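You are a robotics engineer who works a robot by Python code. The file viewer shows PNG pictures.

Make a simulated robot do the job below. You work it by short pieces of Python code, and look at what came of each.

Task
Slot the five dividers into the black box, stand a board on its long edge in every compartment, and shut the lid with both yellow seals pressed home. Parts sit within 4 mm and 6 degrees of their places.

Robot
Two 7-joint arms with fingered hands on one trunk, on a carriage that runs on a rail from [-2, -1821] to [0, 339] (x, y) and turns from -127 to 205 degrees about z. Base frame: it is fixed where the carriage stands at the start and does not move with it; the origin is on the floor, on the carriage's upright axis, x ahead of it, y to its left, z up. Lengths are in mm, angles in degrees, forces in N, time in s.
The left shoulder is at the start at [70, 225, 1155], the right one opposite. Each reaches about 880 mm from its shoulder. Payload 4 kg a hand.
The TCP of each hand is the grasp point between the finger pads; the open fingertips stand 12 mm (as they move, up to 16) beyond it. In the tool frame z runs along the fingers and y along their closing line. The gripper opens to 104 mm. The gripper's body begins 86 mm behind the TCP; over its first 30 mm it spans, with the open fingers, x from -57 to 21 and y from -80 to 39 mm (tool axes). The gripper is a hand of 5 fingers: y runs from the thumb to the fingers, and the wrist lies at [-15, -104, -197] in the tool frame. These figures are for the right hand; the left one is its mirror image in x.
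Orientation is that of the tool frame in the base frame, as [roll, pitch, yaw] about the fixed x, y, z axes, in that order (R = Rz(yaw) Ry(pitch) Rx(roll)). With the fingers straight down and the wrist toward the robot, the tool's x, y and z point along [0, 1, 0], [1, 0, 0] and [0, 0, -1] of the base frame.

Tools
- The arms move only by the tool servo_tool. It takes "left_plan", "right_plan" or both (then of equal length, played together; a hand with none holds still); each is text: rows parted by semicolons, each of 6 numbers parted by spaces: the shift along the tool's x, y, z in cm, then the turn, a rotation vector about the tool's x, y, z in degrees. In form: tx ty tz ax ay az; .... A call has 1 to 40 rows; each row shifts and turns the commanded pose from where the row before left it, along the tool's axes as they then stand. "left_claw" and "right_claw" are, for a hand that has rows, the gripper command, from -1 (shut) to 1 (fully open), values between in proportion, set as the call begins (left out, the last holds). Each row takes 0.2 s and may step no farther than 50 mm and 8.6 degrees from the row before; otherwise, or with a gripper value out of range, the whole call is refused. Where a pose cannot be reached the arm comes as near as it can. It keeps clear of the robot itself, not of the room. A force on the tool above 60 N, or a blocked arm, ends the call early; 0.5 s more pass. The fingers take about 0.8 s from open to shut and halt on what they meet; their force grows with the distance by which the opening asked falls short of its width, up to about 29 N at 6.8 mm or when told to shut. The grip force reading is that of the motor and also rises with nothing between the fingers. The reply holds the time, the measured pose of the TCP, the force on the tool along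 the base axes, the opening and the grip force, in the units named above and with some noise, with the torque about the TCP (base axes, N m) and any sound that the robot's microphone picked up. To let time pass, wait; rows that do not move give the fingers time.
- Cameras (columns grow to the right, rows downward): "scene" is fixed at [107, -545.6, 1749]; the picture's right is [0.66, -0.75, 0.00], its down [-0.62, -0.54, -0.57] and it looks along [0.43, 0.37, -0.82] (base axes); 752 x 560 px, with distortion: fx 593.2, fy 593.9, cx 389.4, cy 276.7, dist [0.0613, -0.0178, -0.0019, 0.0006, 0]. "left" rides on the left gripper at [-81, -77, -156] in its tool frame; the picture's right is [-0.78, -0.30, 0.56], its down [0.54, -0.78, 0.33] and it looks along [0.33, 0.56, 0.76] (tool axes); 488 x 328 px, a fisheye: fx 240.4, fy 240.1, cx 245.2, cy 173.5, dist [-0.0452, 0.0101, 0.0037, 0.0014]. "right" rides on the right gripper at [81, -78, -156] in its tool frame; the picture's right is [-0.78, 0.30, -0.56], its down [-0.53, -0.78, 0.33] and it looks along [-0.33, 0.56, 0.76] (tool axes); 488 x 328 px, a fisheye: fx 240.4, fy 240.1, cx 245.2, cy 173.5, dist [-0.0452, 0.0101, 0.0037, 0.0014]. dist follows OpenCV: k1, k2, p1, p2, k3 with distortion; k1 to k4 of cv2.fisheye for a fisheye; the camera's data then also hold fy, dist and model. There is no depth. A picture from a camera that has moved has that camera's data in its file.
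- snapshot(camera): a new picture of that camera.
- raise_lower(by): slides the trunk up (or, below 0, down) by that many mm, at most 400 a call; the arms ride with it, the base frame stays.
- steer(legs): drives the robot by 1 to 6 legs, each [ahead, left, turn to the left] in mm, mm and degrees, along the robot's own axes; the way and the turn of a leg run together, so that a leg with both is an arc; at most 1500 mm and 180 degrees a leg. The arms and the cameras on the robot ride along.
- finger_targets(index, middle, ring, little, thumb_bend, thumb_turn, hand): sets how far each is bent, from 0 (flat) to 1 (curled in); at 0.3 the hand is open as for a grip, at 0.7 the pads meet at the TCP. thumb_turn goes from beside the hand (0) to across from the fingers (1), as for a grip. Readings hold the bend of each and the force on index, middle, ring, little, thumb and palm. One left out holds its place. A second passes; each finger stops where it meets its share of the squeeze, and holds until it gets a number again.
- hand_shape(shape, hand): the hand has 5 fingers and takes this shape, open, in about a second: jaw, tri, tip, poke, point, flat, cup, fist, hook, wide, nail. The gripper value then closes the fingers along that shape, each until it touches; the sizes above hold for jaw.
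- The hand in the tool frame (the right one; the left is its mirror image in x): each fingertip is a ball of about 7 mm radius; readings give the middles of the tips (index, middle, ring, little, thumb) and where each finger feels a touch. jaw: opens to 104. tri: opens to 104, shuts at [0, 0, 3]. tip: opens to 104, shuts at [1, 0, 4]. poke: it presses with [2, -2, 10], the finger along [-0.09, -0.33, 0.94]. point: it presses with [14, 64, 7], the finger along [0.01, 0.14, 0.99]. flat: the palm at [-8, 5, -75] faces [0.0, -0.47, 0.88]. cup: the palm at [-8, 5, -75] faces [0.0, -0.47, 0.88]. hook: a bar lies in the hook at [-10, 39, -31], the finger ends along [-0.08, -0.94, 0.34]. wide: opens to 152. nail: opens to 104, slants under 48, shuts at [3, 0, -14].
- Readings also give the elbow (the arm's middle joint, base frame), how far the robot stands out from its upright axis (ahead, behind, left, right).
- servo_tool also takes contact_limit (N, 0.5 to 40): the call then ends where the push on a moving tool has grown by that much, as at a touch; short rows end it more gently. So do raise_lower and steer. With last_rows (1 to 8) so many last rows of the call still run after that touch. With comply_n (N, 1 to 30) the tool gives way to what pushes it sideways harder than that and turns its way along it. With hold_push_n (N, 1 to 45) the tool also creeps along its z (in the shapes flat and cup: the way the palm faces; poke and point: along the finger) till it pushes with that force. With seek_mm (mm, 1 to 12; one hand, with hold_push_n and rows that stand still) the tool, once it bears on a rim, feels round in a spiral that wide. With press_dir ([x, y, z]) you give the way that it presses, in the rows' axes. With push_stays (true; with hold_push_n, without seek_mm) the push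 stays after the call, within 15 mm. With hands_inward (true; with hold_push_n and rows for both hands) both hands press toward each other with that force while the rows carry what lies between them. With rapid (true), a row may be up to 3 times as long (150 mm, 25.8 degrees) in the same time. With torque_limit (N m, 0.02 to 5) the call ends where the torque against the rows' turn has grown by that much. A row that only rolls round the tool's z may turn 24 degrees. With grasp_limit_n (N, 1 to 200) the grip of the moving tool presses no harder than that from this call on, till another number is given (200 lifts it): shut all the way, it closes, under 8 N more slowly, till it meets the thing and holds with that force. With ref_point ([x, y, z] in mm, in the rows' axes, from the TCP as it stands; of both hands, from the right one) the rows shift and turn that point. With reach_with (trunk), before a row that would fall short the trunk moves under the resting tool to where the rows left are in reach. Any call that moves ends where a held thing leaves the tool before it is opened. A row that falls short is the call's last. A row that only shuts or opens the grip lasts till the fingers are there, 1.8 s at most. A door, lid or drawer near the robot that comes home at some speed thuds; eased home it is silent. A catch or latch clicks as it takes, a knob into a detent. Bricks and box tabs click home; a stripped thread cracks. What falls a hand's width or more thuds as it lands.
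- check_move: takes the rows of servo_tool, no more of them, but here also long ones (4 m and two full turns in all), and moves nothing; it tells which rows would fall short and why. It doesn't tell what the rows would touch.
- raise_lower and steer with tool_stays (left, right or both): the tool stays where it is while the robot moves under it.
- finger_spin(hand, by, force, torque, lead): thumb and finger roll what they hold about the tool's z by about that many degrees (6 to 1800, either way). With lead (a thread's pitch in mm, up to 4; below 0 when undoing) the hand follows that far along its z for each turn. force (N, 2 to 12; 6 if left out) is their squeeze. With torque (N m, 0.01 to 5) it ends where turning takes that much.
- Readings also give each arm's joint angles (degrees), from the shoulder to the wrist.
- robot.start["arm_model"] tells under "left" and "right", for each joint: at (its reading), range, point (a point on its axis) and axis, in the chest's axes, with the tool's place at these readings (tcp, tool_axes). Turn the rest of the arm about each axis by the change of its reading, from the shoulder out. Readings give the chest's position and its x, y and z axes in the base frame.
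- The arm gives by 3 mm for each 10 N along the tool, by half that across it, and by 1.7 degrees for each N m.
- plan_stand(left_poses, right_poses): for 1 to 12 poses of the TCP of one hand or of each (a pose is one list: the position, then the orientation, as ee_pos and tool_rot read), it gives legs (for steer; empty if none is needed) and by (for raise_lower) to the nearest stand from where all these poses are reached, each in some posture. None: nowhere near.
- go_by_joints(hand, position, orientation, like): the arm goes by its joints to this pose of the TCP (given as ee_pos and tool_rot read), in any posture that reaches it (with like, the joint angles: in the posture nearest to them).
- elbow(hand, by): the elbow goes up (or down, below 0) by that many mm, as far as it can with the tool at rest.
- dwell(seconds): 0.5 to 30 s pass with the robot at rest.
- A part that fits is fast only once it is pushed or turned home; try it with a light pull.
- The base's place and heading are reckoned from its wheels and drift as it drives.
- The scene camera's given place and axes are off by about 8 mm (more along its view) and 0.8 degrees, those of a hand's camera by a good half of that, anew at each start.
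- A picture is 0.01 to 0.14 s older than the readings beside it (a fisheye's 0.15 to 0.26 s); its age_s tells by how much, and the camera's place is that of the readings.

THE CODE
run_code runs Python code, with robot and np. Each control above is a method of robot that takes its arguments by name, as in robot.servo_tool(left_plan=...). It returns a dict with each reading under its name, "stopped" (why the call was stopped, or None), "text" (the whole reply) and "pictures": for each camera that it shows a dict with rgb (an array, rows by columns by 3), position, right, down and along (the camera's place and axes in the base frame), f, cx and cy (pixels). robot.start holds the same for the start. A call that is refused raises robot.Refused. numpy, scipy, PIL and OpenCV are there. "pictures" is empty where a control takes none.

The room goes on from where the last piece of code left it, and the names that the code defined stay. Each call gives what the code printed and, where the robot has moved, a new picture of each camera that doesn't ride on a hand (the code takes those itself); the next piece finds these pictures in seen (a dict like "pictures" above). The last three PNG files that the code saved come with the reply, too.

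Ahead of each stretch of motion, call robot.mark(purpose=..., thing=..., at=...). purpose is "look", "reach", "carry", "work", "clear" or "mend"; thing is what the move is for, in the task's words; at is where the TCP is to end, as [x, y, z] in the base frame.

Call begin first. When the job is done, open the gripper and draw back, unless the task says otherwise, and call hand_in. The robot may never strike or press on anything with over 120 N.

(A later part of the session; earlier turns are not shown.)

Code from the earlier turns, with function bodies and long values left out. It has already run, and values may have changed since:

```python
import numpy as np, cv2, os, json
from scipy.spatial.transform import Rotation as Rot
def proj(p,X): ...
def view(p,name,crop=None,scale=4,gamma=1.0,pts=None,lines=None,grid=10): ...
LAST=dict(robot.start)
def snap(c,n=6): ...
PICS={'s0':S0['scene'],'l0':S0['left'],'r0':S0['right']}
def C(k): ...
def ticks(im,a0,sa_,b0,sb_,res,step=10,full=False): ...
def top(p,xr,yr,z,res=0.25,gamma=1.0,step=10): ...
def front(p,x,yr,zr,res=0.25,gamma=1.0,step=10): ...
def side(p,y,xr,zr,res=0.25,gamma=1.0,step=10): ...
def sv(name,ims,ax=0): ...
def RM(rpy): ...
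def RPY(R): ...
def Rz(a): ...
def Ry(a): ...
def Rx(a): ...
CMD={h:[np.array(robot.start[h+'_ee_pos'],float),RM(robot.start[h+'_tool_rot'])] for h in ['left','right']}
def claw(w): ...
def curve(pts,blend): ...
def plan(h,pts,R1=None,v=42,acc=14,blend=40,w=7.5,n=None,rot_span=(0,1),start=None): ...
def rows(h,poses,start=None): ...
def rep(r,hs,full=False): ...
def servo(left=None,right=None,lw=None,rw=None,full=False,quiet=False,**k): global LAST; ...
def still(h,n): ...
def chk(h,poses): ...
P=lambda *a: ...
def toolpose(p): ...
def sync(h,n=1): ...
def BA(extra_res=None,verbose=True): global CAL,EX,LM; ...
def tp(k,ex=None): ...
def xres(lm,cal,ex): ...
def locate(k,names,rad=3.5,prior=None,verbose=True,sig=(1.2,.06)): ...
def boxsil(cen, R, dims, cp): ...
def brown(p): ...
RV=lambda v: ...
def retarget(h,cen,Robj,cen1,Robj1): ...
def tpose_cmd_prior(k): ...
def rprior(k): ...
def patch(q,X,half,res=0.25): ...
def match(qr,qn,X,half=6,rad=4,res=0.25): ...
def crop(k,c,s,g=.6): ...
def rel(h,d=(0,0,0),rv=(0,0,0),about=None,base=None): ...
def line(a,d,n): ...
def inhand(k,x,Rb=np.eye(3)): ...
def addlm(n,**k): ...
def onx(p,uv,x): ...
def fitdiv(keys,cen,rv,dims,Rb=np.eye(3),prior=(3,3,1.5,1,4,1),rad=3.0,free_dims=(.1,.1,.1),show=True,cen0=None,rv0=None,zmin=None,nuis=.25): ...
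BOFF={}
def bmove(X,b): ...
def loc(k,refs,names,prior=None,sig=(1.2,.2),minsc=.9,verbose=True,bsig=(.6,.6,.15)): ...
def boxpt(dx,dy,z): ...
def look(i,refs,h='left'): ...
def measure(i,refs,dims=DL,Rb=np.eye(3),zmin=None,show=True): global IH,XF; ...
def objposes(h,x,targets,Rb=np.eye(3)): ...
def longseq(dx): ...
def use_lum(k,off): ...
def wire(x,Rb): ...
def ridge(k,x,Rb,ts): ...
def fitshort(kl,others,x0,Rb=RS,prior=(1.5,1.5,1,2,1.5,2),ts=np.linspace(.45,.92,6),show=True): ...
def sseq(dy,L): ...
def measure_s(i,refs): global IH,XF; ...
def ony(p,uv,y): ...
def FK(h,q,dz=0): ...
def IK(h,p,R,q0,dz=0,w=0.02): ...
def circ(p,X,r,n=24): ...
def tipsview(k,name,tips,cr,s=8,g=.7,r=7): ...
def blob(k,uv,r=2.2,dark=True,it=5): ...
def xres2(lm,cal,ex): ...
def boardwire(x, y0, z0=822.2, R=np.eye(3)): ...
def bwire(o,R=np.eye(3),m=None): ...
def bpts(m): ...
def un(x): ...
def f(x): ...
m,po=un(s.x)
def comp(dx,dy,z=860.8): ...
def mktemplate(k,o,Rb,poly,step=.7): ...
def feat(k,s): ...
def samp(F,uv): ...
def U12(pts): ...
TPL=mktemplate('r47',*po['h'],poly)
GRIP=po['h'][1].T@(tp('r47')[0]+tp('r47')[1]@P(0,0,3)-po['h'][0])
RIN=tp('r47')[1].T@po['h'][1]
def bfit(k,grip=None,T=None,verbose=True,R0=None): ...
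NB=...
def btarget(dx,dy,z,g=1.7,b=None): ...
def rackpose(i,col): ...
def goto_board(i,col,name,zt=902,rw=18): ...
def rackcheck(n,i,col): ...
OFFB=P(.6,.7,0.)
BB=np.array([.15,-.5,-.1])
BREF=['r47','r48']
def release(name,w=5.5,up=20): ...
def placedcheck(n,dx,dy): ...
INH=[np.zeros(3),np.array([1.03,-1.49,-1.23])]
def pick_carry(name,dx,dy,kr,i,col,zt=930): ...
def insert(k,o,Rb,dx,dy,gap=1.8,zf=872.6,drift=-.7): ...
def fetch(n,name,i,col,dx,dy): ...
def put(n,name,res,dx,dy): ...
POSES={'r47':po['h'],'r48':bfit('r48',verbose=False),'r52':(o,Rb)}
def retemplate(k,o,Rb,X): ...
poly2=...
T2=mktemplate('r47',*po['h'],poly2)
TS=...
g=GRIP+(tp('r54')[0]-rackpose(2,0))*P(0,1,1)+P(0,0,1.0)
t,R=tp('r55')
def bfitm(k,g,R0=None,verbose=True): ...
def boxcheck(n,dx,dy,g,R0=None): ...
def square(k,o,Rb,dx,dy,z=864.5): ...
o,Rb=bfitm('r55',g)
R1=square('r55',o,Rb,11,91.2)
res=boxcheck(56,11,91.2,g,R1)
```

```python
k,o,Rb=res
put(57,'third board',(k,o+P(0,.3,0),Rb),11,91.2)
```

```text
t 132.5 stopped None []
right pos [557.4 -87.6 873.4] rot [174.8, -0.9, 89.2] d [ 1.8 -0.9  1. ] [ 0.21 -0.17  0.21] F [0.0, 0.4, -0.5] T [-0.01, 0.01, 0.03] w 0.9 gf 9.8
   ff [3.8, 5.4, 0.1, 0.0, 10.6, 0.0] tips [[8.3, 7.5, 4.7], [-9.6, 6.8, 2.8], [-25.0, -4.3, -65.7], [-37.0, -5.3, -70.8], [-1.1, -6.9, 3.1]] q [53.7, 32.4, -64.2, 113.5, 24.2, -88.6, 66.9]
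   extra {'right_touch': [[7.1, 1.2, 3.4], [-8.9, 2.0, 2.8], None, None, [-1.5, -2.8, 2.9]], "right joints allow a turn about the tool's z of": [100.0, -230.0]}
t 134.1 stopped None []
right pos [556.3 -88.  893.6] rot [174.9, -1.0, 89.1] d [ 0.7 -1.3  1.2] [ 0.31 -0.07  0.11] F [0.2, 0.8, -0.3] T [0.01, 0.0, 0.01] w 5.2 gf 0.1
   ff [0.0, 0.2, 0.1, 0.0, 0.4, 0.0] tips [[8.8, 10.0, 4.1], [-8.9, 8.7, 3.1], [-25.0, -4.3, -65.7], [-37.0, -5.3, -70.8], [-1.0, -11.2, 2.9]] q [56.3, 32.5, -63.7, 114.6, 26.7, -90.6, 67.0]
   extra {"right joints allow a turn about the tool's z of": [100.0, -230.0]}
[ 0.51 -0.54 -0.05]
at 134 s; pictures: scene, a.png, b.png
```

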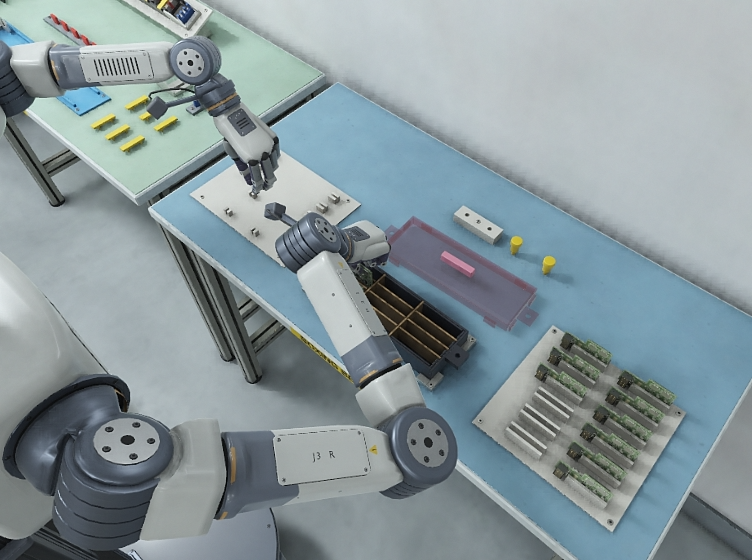

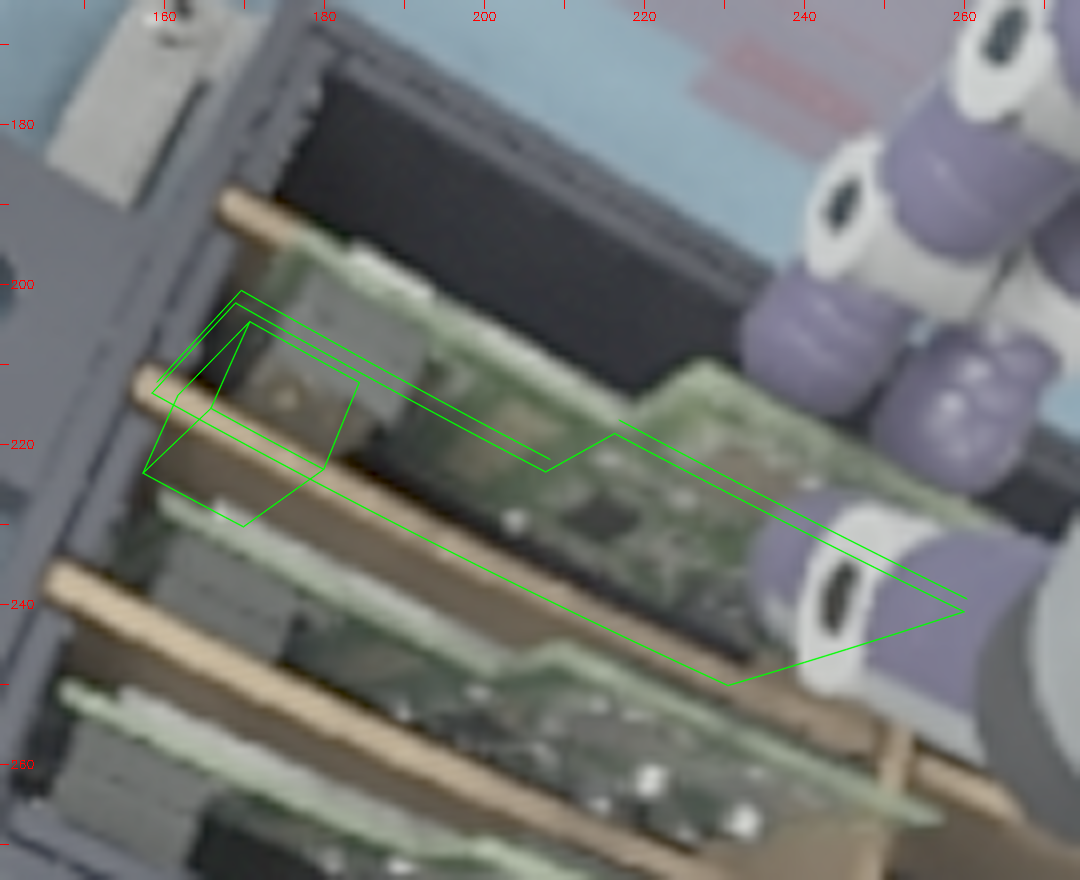

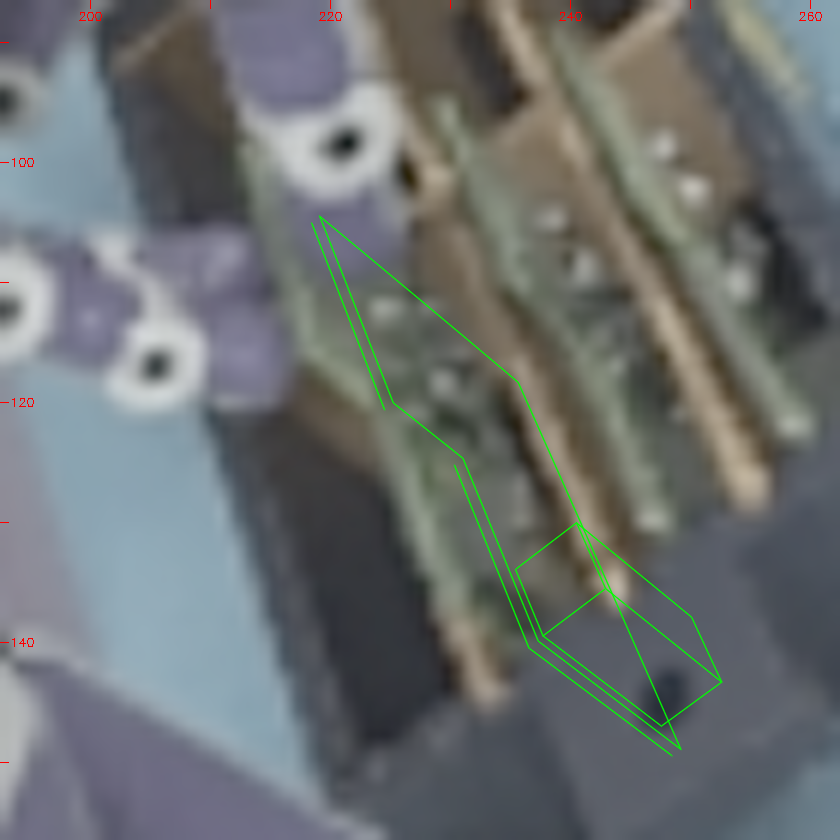

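```python
robot.mark(purpose='mend',thing='third board',at=[556,-87,874])
ps=line(CMD['right'],(0,0,-19),4)
r=servo(right=ps,contact_limit=3)
robot.mark(purpose='clear',thing='third board',at=[556,-87,874])
r=servo(right=still('right',3),rw=9)
placedcheck(58,11,91.2)
```

```text
t 135.3 stopped None []
right pos [555.1 -86.7 874.1] rot [174.9, -0.8, 89.1] d [-0.5  0.   0.7] [ 0.11 -0.07  0.11] F [-0.6, -0.6, -0.8] T [0.01, 0.0, -0.01] w 5.0 gf 0.1
   ff [0.0, 0.3, 0.0, 0.0, 0.5, 0.0] tips [[8.8, 10.0, 4.1], [-9.1, 9.5, 4.2], [-25.0, -4.3, -65.7], [-37.0, -5.3, -70.8], [-1.0, -11.2, 2.9]] q [54.4, 32.6, -64.7, 113.6, 24.6, -88.6, 67.4]
   extra {'right_touch': [None, [-8.7, 1.5, 3.4], None, None, [-0.1, -2.4, 4.0]], "right joints allow a turn about the tool's z of": [100.0, -230.0]}
t 136.8 stopped None []
right pos [555.  -86.4 874.2] rot [174.9, -0.9, 89.2] d [-0.6  0.3  0.8] [ 0.21 -0.07  0.21] F [0.4, -0.8, 0.2] T [0.0, -0.02, 0.0] w 9.4 gf 0.1
   ff [0.0, 0.0, 0.0, 0.1, 0.1, 0.0] tips [[9.3, 10.9, 4.0], [-9.7, 11.6, 4.0], [-25.9, -6.1, -55.8], [-36.5, -9.1, -62.8], [-0.8, -12.1, 3.3]] q [54.4, 32.6, -64.7, 113.7, 24.6, -88.6, 67.4]
   extra {'left_mean force': [-0.15, 0.09, -0.09], 'right_mean force': [0.13, 0.22, 0.09], "right joints allow a turn about the tool's z of": [100.0, -230.0]}
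[ 0.17 -0.34  0.01]
at 137 s; pictures: scene, a.png, b.png
```

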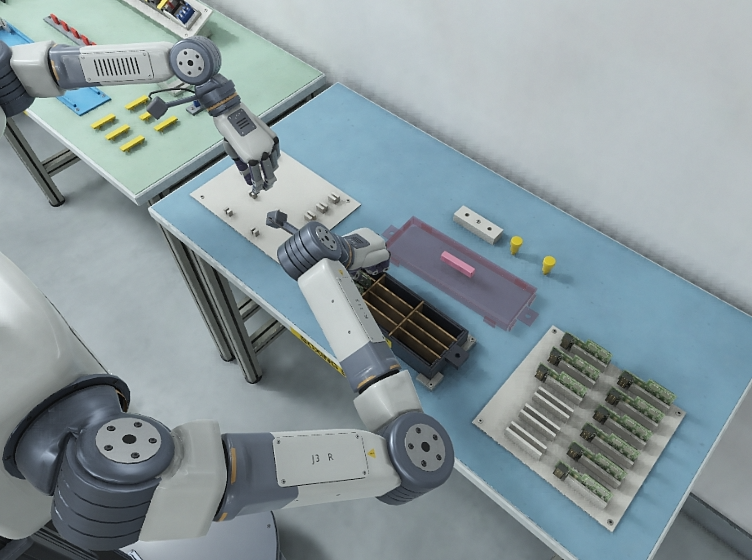

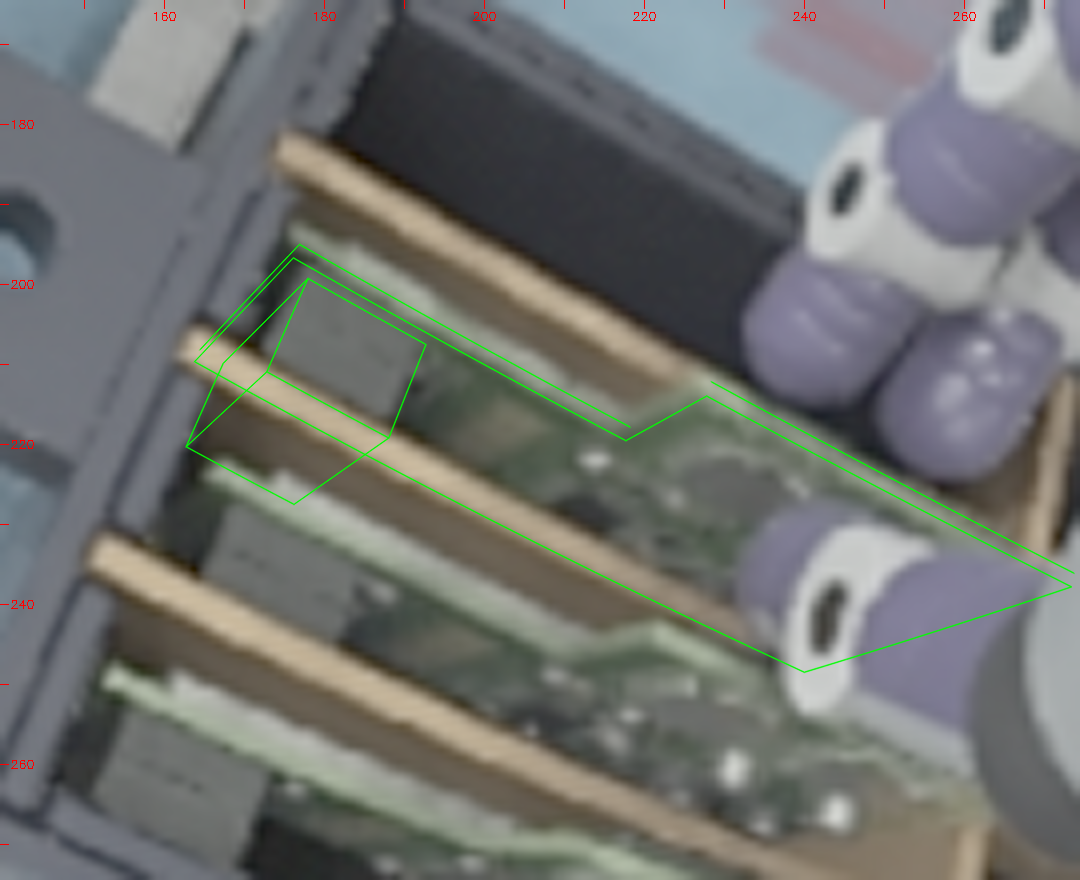

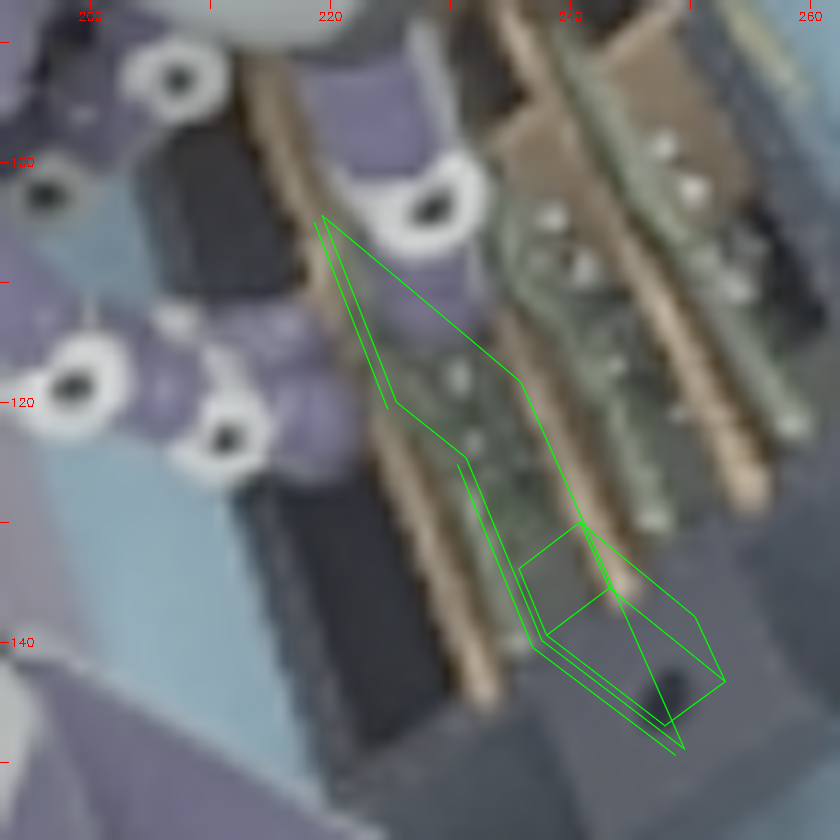

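```python
def release(name,w=9,up=20):
    p=CMD['right'][0]; robot.mark(purpose='clear',thing=name,at=[round(float(a),1) for a in p+P(0,0,up)])
    ps=still('right',2)+[rel('right',(0,0,z)) for z in (4,12,up)]
    return servo(right=ps+[ps[-1]],rw=w)
ps=[rel('right',(0,0,z)) for z in (5,14,20)]
r=servo(right=ps)
print(INH)
INH[:]=[np.zeros(3),np.array([1.03,-1.49,-1.23]),np.array([-1.2,1.1,6.0])]
BREF=['r47','r48','r52','r56']
if max(r['right_finger forces'])<.25:
    res=fetch(59,'fourth board',3,0,33,91.2)
```

```text
t 137.8 stopped None []
right pos [556.2 -88.3 895. ] rot [174.8, -1.1, 89.2] d [ 0.6 -1.6  1.6] [ 0.41 -0.17  0.21] F [0.1, -0.6, 0.2] T [-0.01, 0.01, -0.01] w 9.4 gf 0.1
   ff [0.0, 0.0, 0.0, 0.0, 0.0, 0.0] tips [[9.3, 10.9, 4.0], [-9.7, 11.6, 4.0], [-25.2, -6.8, -55.7], [-37.0, -9.3, -62.4], [-0.8, -12.1, 3.3]] q [55.9, 32.4, -63.3, 114.8, 26.6, -90.9, 66.7]
   extra {"right joints allow a turn about the tool's z of": [100.0, -230.0]}
[array([0., 0., 0.]), array([ 1.03, -1.49, -1.23]), array([-1.42008569,  1.21410665,  5.80082522])]
t 140.9 stopped None []
right pos [ 624.5 -487.2  870. ] rot [175.8, 0.5, 94.7] d [ 0.1  1.  -0.8] [ 0.04 -0.07 -0.38] F [0.1, 0.1, 0.7] T [-0.01, -0.01, 0.0] w 18.3 gf 0.1
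   ff [0.1, 0.0, 0.0, 0.0, 0.0, 0.0] tips [[8.8, 16.2, 3.8], [-9.1, 16.2, 3.5], [-25.2, -6.8, -55.7], [-37.0, -9.3, -62.4], [-0.3, -16.7, 2.8]] q [50.0, 67.7, -50.6, 80.2, 72.9, -48.1, 3.8]
   extra {"right joints allow a turn about the tool's z of": [150.0, -70.0]}
r59 [-0.09  0.38 -0.26  0.01 -0.08 -0.03] [0.98 0.75 1.01] box [ 0.2  -1.   -0.03] [0.6  0.6  0.15] n 2 {}
  true tcp [ 625.2  -487.71  871.14] vs cmd [0.79 0.46 0.35] [ 0.14 -0.01 -0.37]
  to grasp [ 0.41 -0.16 -0.85]
t 145.3 stopped None []
right pos [579.8 -86.6 914.1] rot [176.1, 0.7, 93.2] d [ 0.8  0.4 -0.3] [-0.16  0.03 -0.1 ] F [0.5, 0.5, -0.6] T [0.0, -0.01, -0.01] w 1.1 gf 10.1
   ff [4.0, 4.8, 0.0, 0.0, 9.1, 0.0] tips [[8.6, 8.0, 3.9], [-8.9, 7.2, 3.5], [-25.1, -3.8, -65.7], [-37.2, -4.7, -71.2], [0.5, -7.1, 2.6]] q [61.7, 31.7, -64.2, 109.5, 33.1, -88.3, 60.9]
   extra {'left_mean force': [0.21, 0.23, 0.24], 'right_mean force': [0.12, 0.21, -0.14], 'right_touch': [[8.5, 2.8, 2.9], [-8.4, 1.8, 2.2], None, None, [-0.9, -2.6, 3.2]], "right joints allow a turn about the tool's z of": [120.0, -220.0]}
r60 [-1.04  0.93 -0.2   0.16 -0.11 -0.18] [0.4  0.54 0.35] box [ 0.16 -1.11 -0.03] [0.36 0.23 0.13] n 10 {'blkFL': [0.4, 0.2]}
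  true tcp [579.94 -86.03 914.01] vs cmd [ 0.98  0.97 -0.39] [ 0.01  0.04 -0.21]
r60 board [576.57 -30.16 865.2 ] [-1.17 -0.69  1.92] spread [1.6 0.8 1.8] [0.3 1.3 0.4]
  to target [0.13 0.31 0.  ]
at 145 s; pictures: scene, a.png, b.png
```

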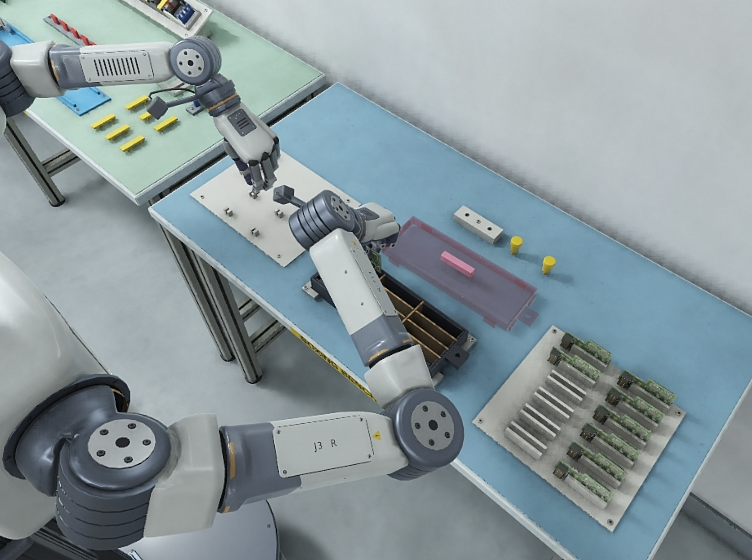

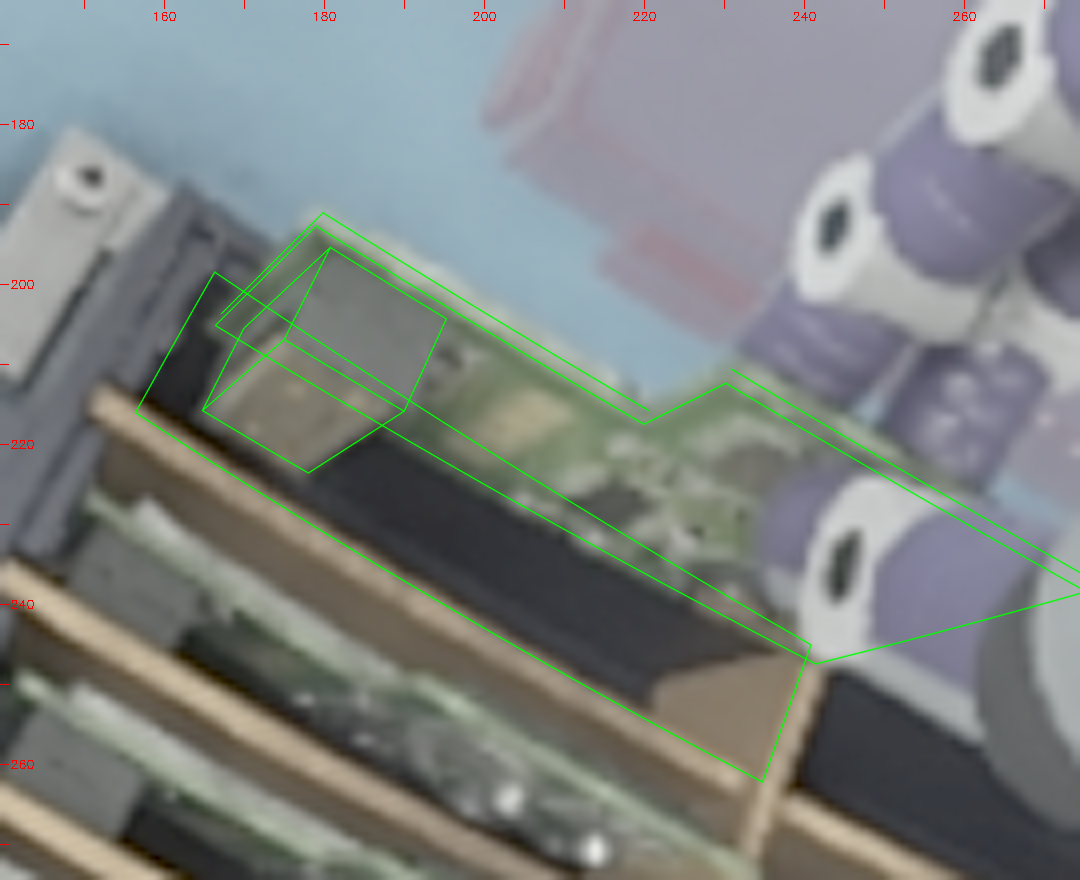

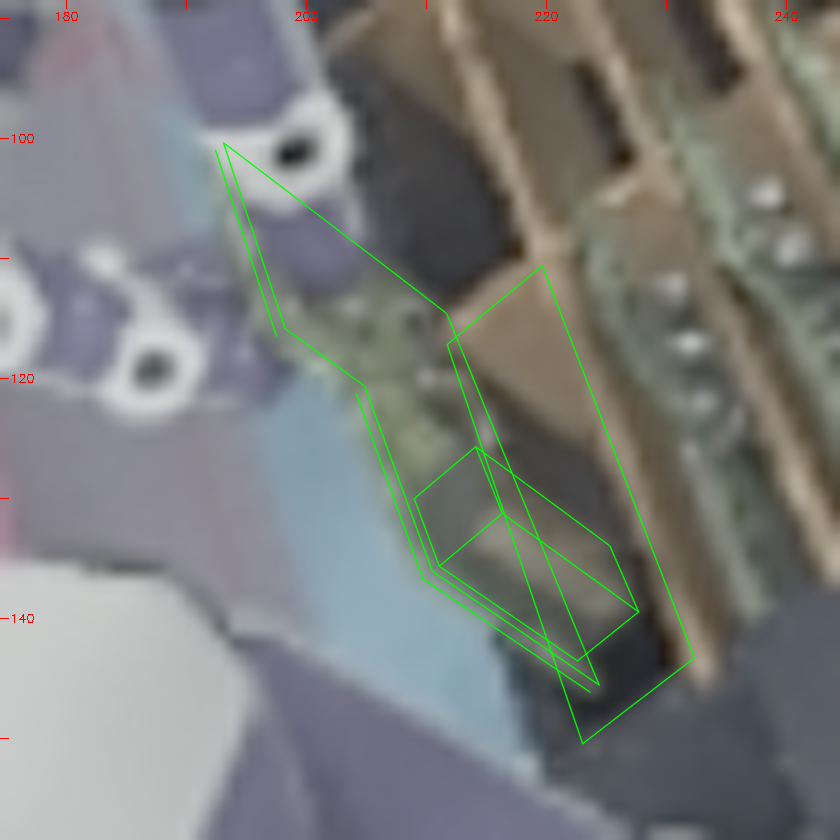

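```python
put(61,'fourth board',res,33,91.2)
```

```text
t 147.0 stopped stopped in row 6 (right hand): the force on the tool changed by as much as was asked; the commanded pose now lies on the row's line, as far along as the tool got []
right pos [577.8 -89.1 900.2] rot [176.4, -0.6, 91.2] d [ 1.  -1.3 27.2] [-0.05  0.09 -0.27] F [0.1, 1.0, 0.5] T [0.04, 0.01, 0.01] w 1.0 gf 12.6
   ff [5.8, 5.4, 0.1, 0.0, 12.3, 0.1] tips [[8.6, 8.0, 3.9], [-8.9, 7.2, 3.5], [-25.1, -3.8, -65.7], [-37.2, -4.7, -71.2], [-0.3, -7.0, 3.1]] q [59.7, 32.1, -64.1, 109.6, 31.5, -87.7, 63.0]
   extra {'right_touch': [[8.5, 2.2, 2.9], [-9.9, 2.1, 3.4], None, None, [0.2, -3.1, 2.8]], "right joints allow a turn about the tool's z of": [110.0, -220.0], 'stopped in row 6 (right hand)': "the force on the tool changed by as much as was asked; the commanded pose now lies on the row's line, as far along as the tool got"}
at 147 s; pictures: scene
```

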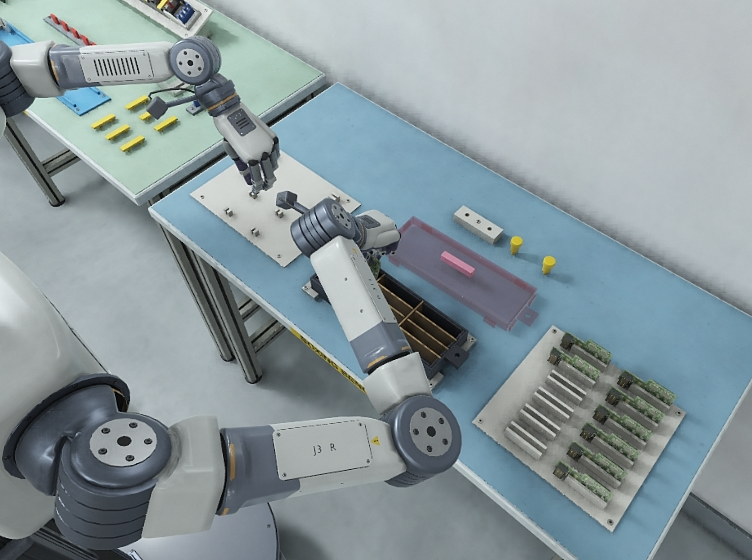

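```python
k='r61'; PICS[k]=snap('right',8); loc(k,BREF+['r60'],NB)
g=GRIP+(tp('r59')[0]-rackpose(3,0))*P(0,1,1)+P(0,0,1.0)
for T in TS[1:3]: o,Rb=bfit(k,grip=g,T=T,R0=np.eye(3))
print(btarget(33,91.2,o[2],1.8,BOFF[k])[0])
kl='l61'; PICS[kl]=snap('left',8); loc(kl,['l47','l48','l51'],NB,prior=EX['l47']+np.r_[PICS['l47']['position']-PICS[kl]['position'],0,0,0],sig=(.3,.1),verbose=False)
view(C(k),'a.png',crop=(140,165,275,275),scale=10,gamma=.55,lines=bwire(o,Rb)+[comp(33,91.2)])
view(C(k),'c.png',crop=(140,165,275,275),scale=10,gamma=.55)
u,v=proj(C(kl),o+P(0,-40,20))[0].astype(int)
view(C(kl),'b.png',crop=(u-35,v-35,u+35,v+35),scale=12,gamma=.6,lines=bwire(o,Rb)+[comp(33,91.2)])
```

```text
r61 [-0.21  1.34  1.09  0.18 -0.07 -0.15] [0.35 0.48 0.31] box [ 0.34 -0.98  0.03] [0.29 0.19 0.11] n 12 {'boxFL': [0.6, -0.1]}
  true tcp [578.18 -88.3  900.19] vs cmd [ 0.38  0.8  -0.01] [ 0.08 -0.05 -0.12]
r61 board o [575.8  -27.85 857.71] rv [ 4.87  4.12 -2.13] x [-1.18  0.27 -0.78  4.87  4.12 -2.13] ncc 0.815
r61 board o [575.83 -27.86 857.96] rv [ 5.02  4.09 -2.14] x [-1.16  0.38 -0.89  5.02  4.09 -2.14] ncc 0.905
[576.75159631 -29.68916924 857.96495488]
at 147 s; pictures: a.png, c.png, b.png
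```

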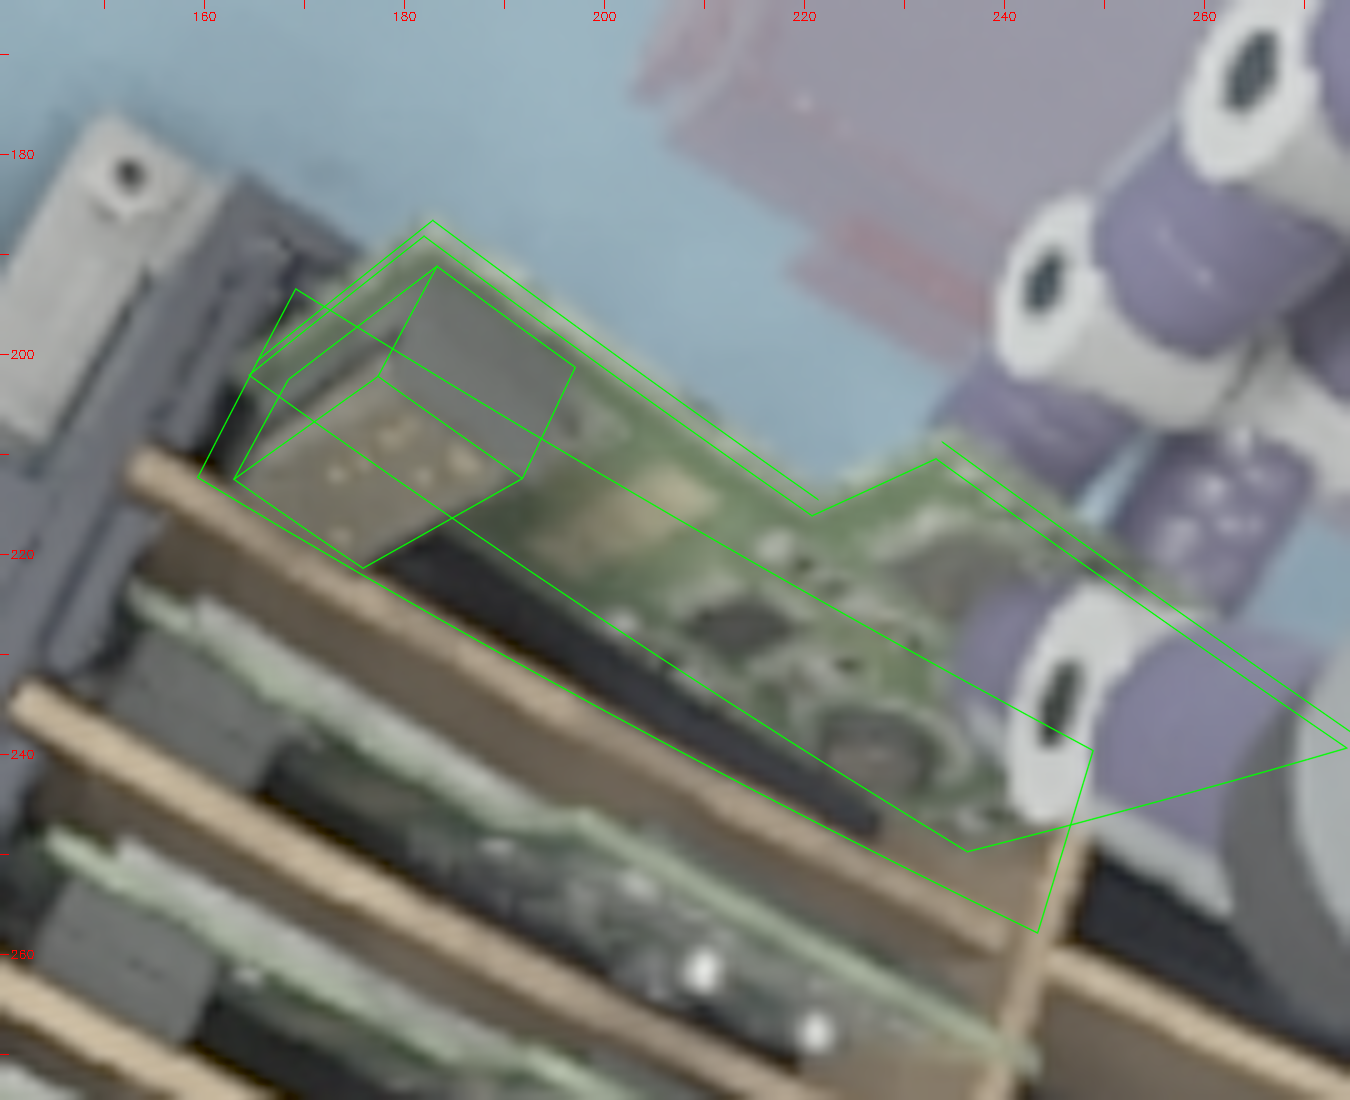

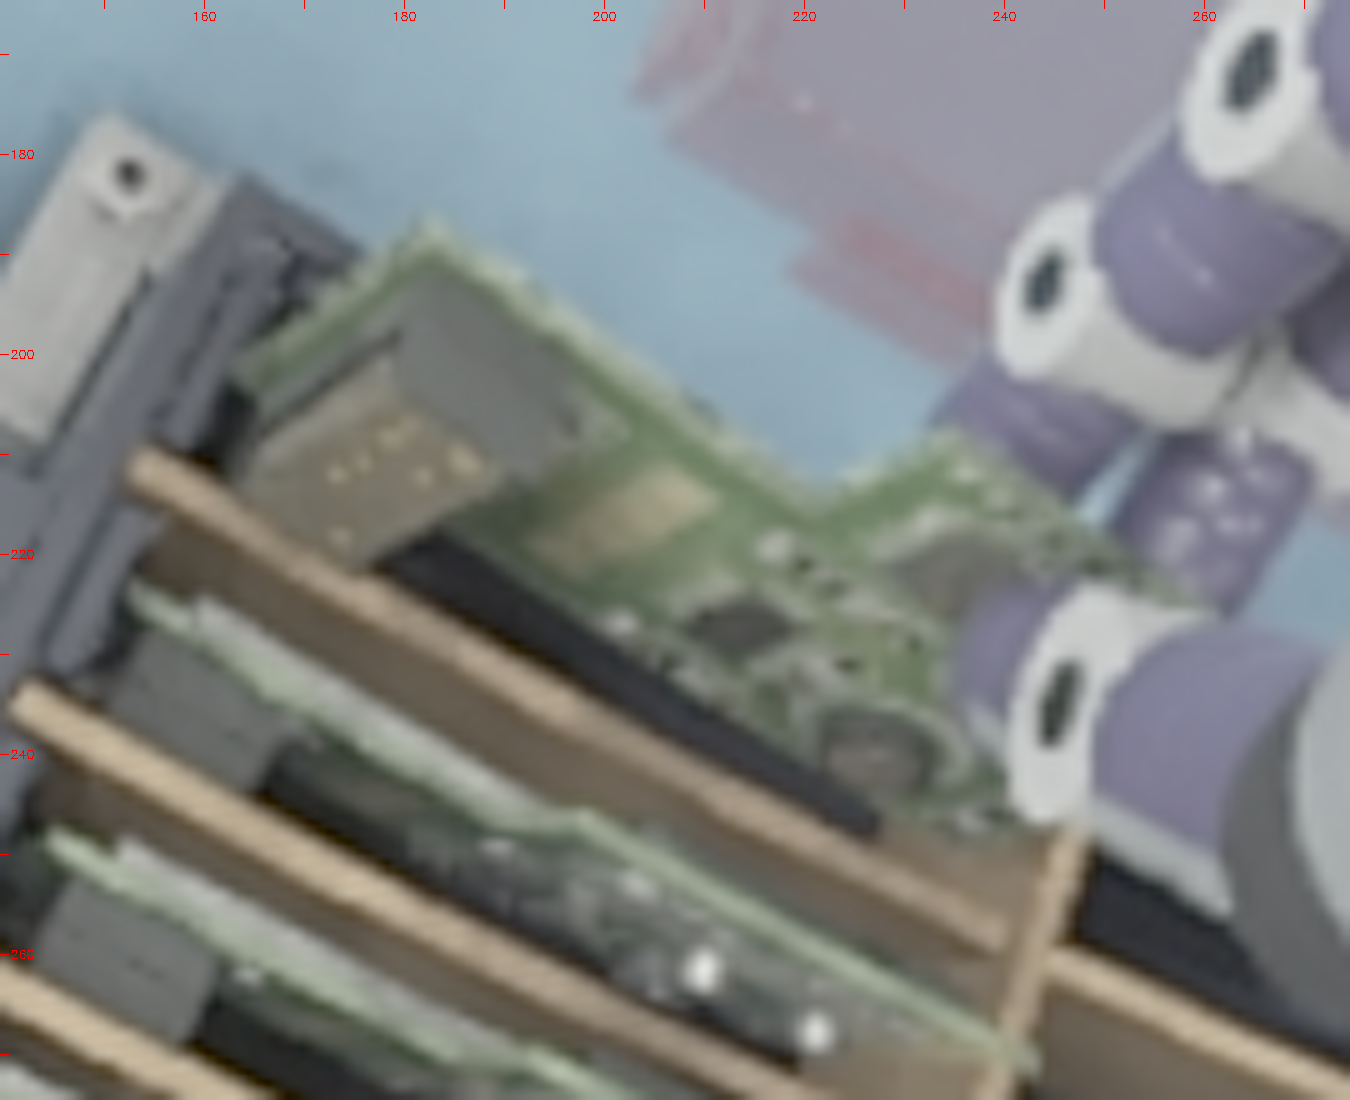

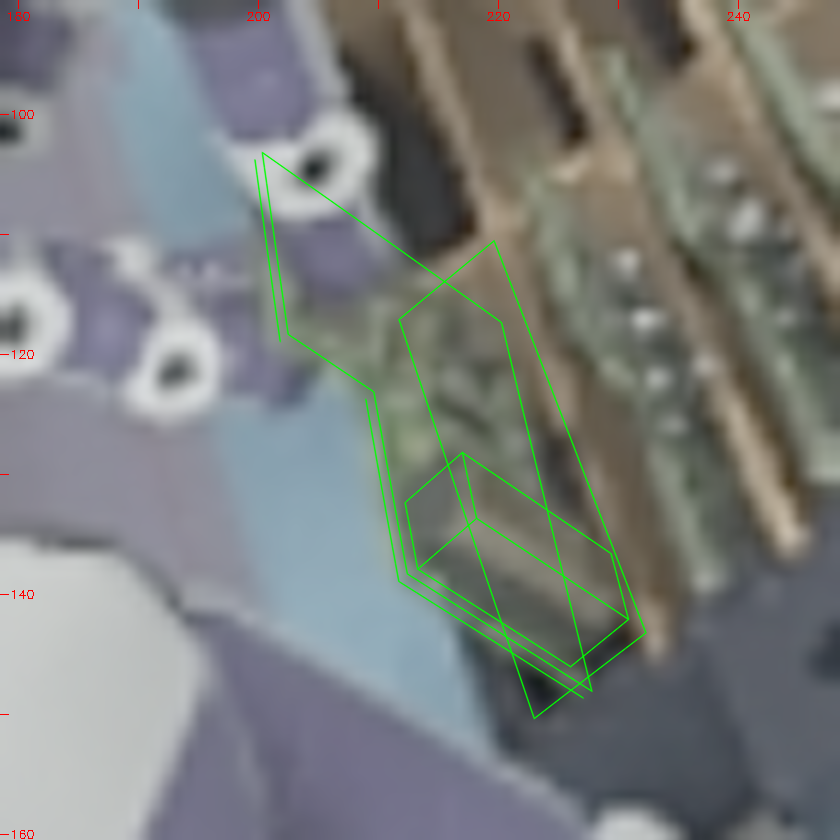

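```python
TS=[TPL,retemplate('r48',*POSES['r48'],TPL['X']),retemplate('r52',*POSES['r52'],TPL['X'])]
g60=g
print('r60 with narrow templates:'); bfitm('r60',g,np.eye(3))
GAP=2.3
def square(k,o,Rb,dx,dy,z=864.5,n=2):
    o1,R1=btarget(dx,dy,z,GAP,BOFF[k]); R1=RV((0,-.4,0))@R1
    t,R=tp(k); Q=R1@Rb.T; t1=o1+Q@(t-o)
    ps=plan('right',[CMD['right'][0]+t1-t],Q@CMD['right'][1],n=n)
    servo(right=ps+[ps[-1]]*2); return R1
def boxcheck(n,dx,dy,g,R0=None):
    k='r%d'%n; PICS[k]=snap('right',8); loc(k,BREF,NB); o,Rb=bfitm(k,g,R0)
    o1,R1=btarget(dx,dy,o[2],GAP,BOFF[k]); print('  to target',(o1-o).round(2))
    kl='l%d'%n; PICS[kl]=snap('left',8); loc(kl,['l47','l48','l51'],NB,prior=EX['l47']+np.r_[PICS['l47']['position']-PICS[kl]['position'],0,0,0],sig=(.3,.1),verbose=False)
    view(C(k),'a.png',crop=(140,165,275,275),scale=8,gamma=.55,lines=bwire(o,Rb)+[comp(dx,dy)])
    u,v=proj(C(kl),o+P(0,-40,20))[0].astype(int)
    view(C(kl),'b.png',crop=(u-35,v-35,u+35,v+35),scale=12,gamma=.6,lines=bwire(o,Rb)+[comp(dx,dy)])
    return k,o,Rb
robot.mark(purpose='mend',thing='fourth board',at=[579,-87,911])
R1=square('r61',o,Rb,33,91.2,z=863.5,n=3)
g=g+P(-.5,0,-.5)
res=boxcheck(62,33,91.2,g,R1)
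```

```text
r60 with narrow templates:
r60 board [576.16 -29.96 865.65] [-1.13 -0.24  1.97] spread [0.5 0.4 0.7] [0.2 0.2 0.1]
t 148.2 stopped None []
right pos [578.1 -86.1 911. ] rot [171.9, 4.5, 93.5] d [0.1 0.8 0. ] [ 0.11 -0.2   0.19] F [0.6, 0.1, -0.1] T [0.01, 0.0, 0.01] w 1.4 gf 10.8
   ff [3.9, 3.9, 0.0, 0.0, 11.7, 0.0] tips [[7.5, 7.3, 3.4], [-8.9, 6.1, 2.8], [-25.1, -3.8, -65.7], [-37.2, -4.7, -71.2], [-0.4, -7.2, 2.9]] q [61.2, 31.5, -66.8, 111.8, 26.4, -89.2, 61.4]
   extra {'left_mean force': [-0.48, 0.62, 0.21], 'right_mean force': [-0.02, 0.11, 0.39], 'right_touch': [[9.1, 1.9, 4.1], [-7.8, 0.9, 2.9], None, None, [-0.2, -3.9, 2.2]], "right joints allow a turn about the tool's z of": [110.0, -220.0]}
r62 [ 1.08  1.32  0.58  0.1  -0.04 -0.14] [0.32 0.48 0.34] box [ 0.51 -0.37 -0.11] [0.3  0.19 0.13] n 11 {'boxFL': [1.1, -0.1], 'boxNL': [-0.0, 0.5], 'dcNR': [0.4, -0.1]}
  true tcp [578.76 -86.05 910.31] vs cmd [ 0.75  0.87 -0.69] [ 0.17 -0.3   0.14]
r62 board [581.76 -31.08 860.95] [-2.41 -5.85 -0.47] spread [0.1 0.1 0.5] [0.1 0.4 0. ]
  to target [-4.01  1.91  0.  ]
at 148 s; pictures: scene, a.png, b.png
```

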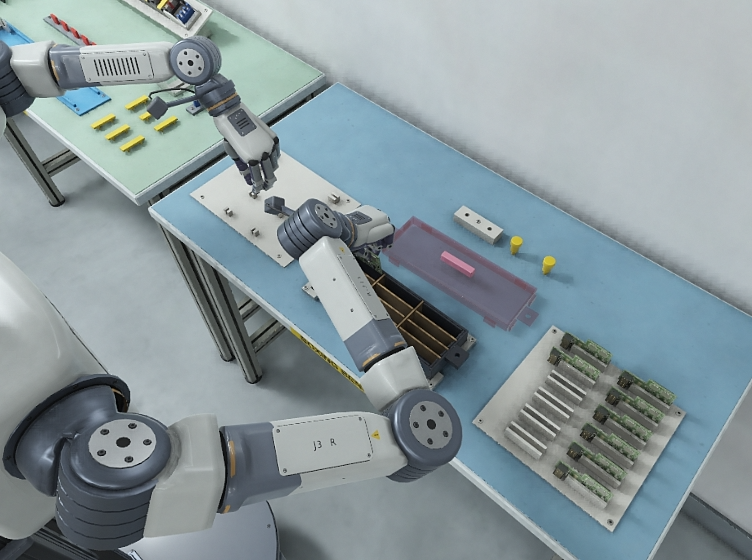

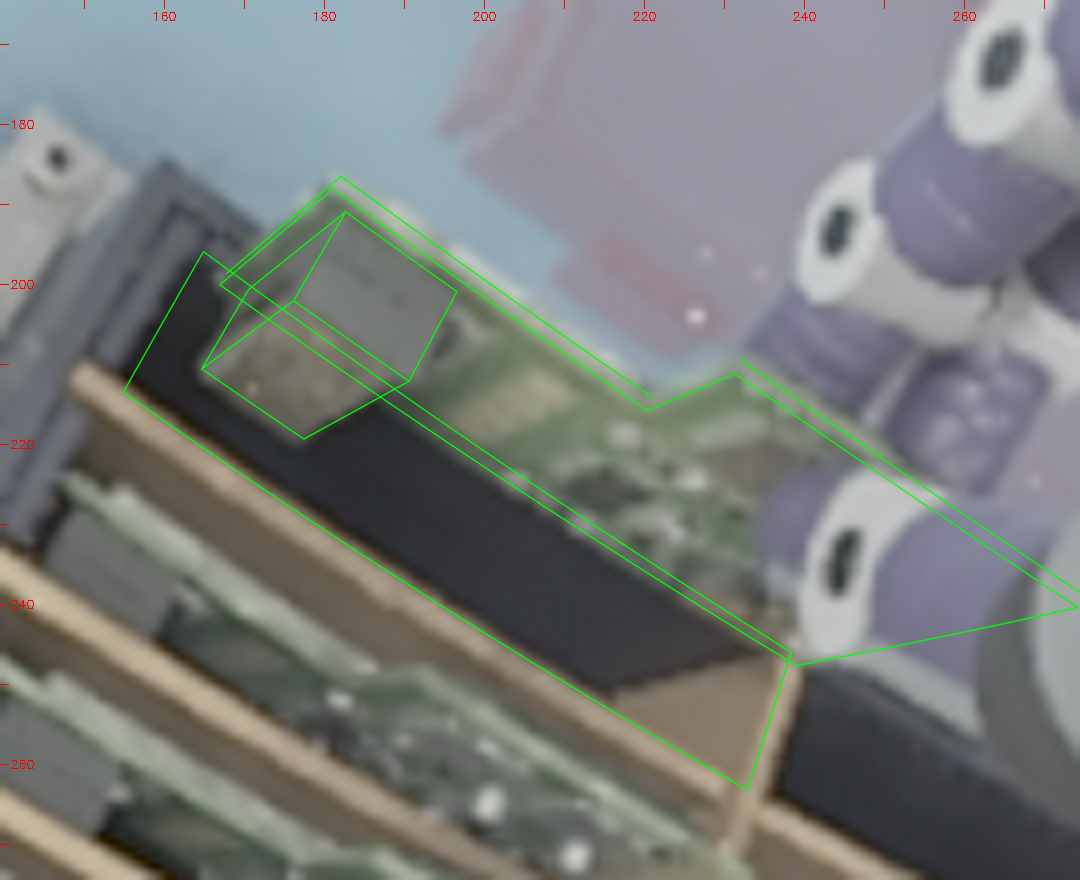

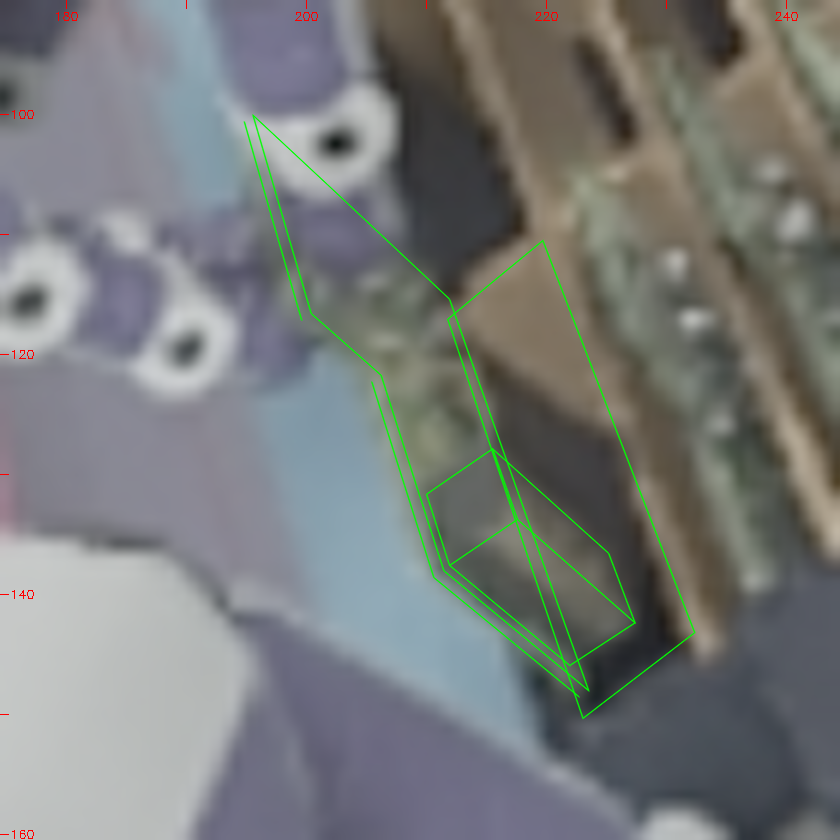

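```python
R1=square(*res,33,91.2,z=863.0,n=2)
res=boxcheck(63,33,91.2,g,R1)
```

```text
t 149.1 stopped None []
right pos [578.1 -87.  911.1] rot [177.4, 1.9, 94.1] d [-1.   0.   0.4] [-0.06  0.   -0.  ] F [-0.1, -0.3, -0.1] T [-0.01, 0.0, 0.02] w 1.4 gf 10.7
   ff [4.0, 3.9, 0.0, 0.0, 11.8, 0.0] tips [[7.5, 7.3, 3.4], [-8.9, 6.1, 2.8], [-25.1, -3.8, -65.7], [-37.2, -4.7, -71.2], [-0.4, -7.2, 2.9]] q [61.7, 31.1, -64.0, 108.8, 33.7, -89.1, 59.2]
   extra {'left_mean force': [-0.03, 0.43, 0.25], 'right_mean force': [-0.27, -0.34, -0.5], 'right_touch': [[9.4, 2.0, 4.1], [-8.0, 1.3, 3.5], None, None, [-0.3, -4.5, 1.6]], "right joints allow a turn about the tool's z of": [120.0, -210.0]}
r63 [-0.09  1.5   0.64  0.14 -0.21  0.03] [0.39 0.53 0.36] box [ 0.12 -0.18  0.03] [0.36 0.24 0.13] n 10 {'dcNR': [0.4, -0.0]}
  true tcp [578.59 -85.53 911.18] vs cmd [-0.47  1.51  0.44] [ 0.07 -0.16  0.04]
r63 board [576.77 -28.75 864.  ] [-0.37 -0.45 -0.41] spread [0.1 0.1 0. ] [0.1 0.  0. ]
  to target [ 0.26 -0.14  0.  ]
at 149 s; pictures: scene, a.png, b.png
```

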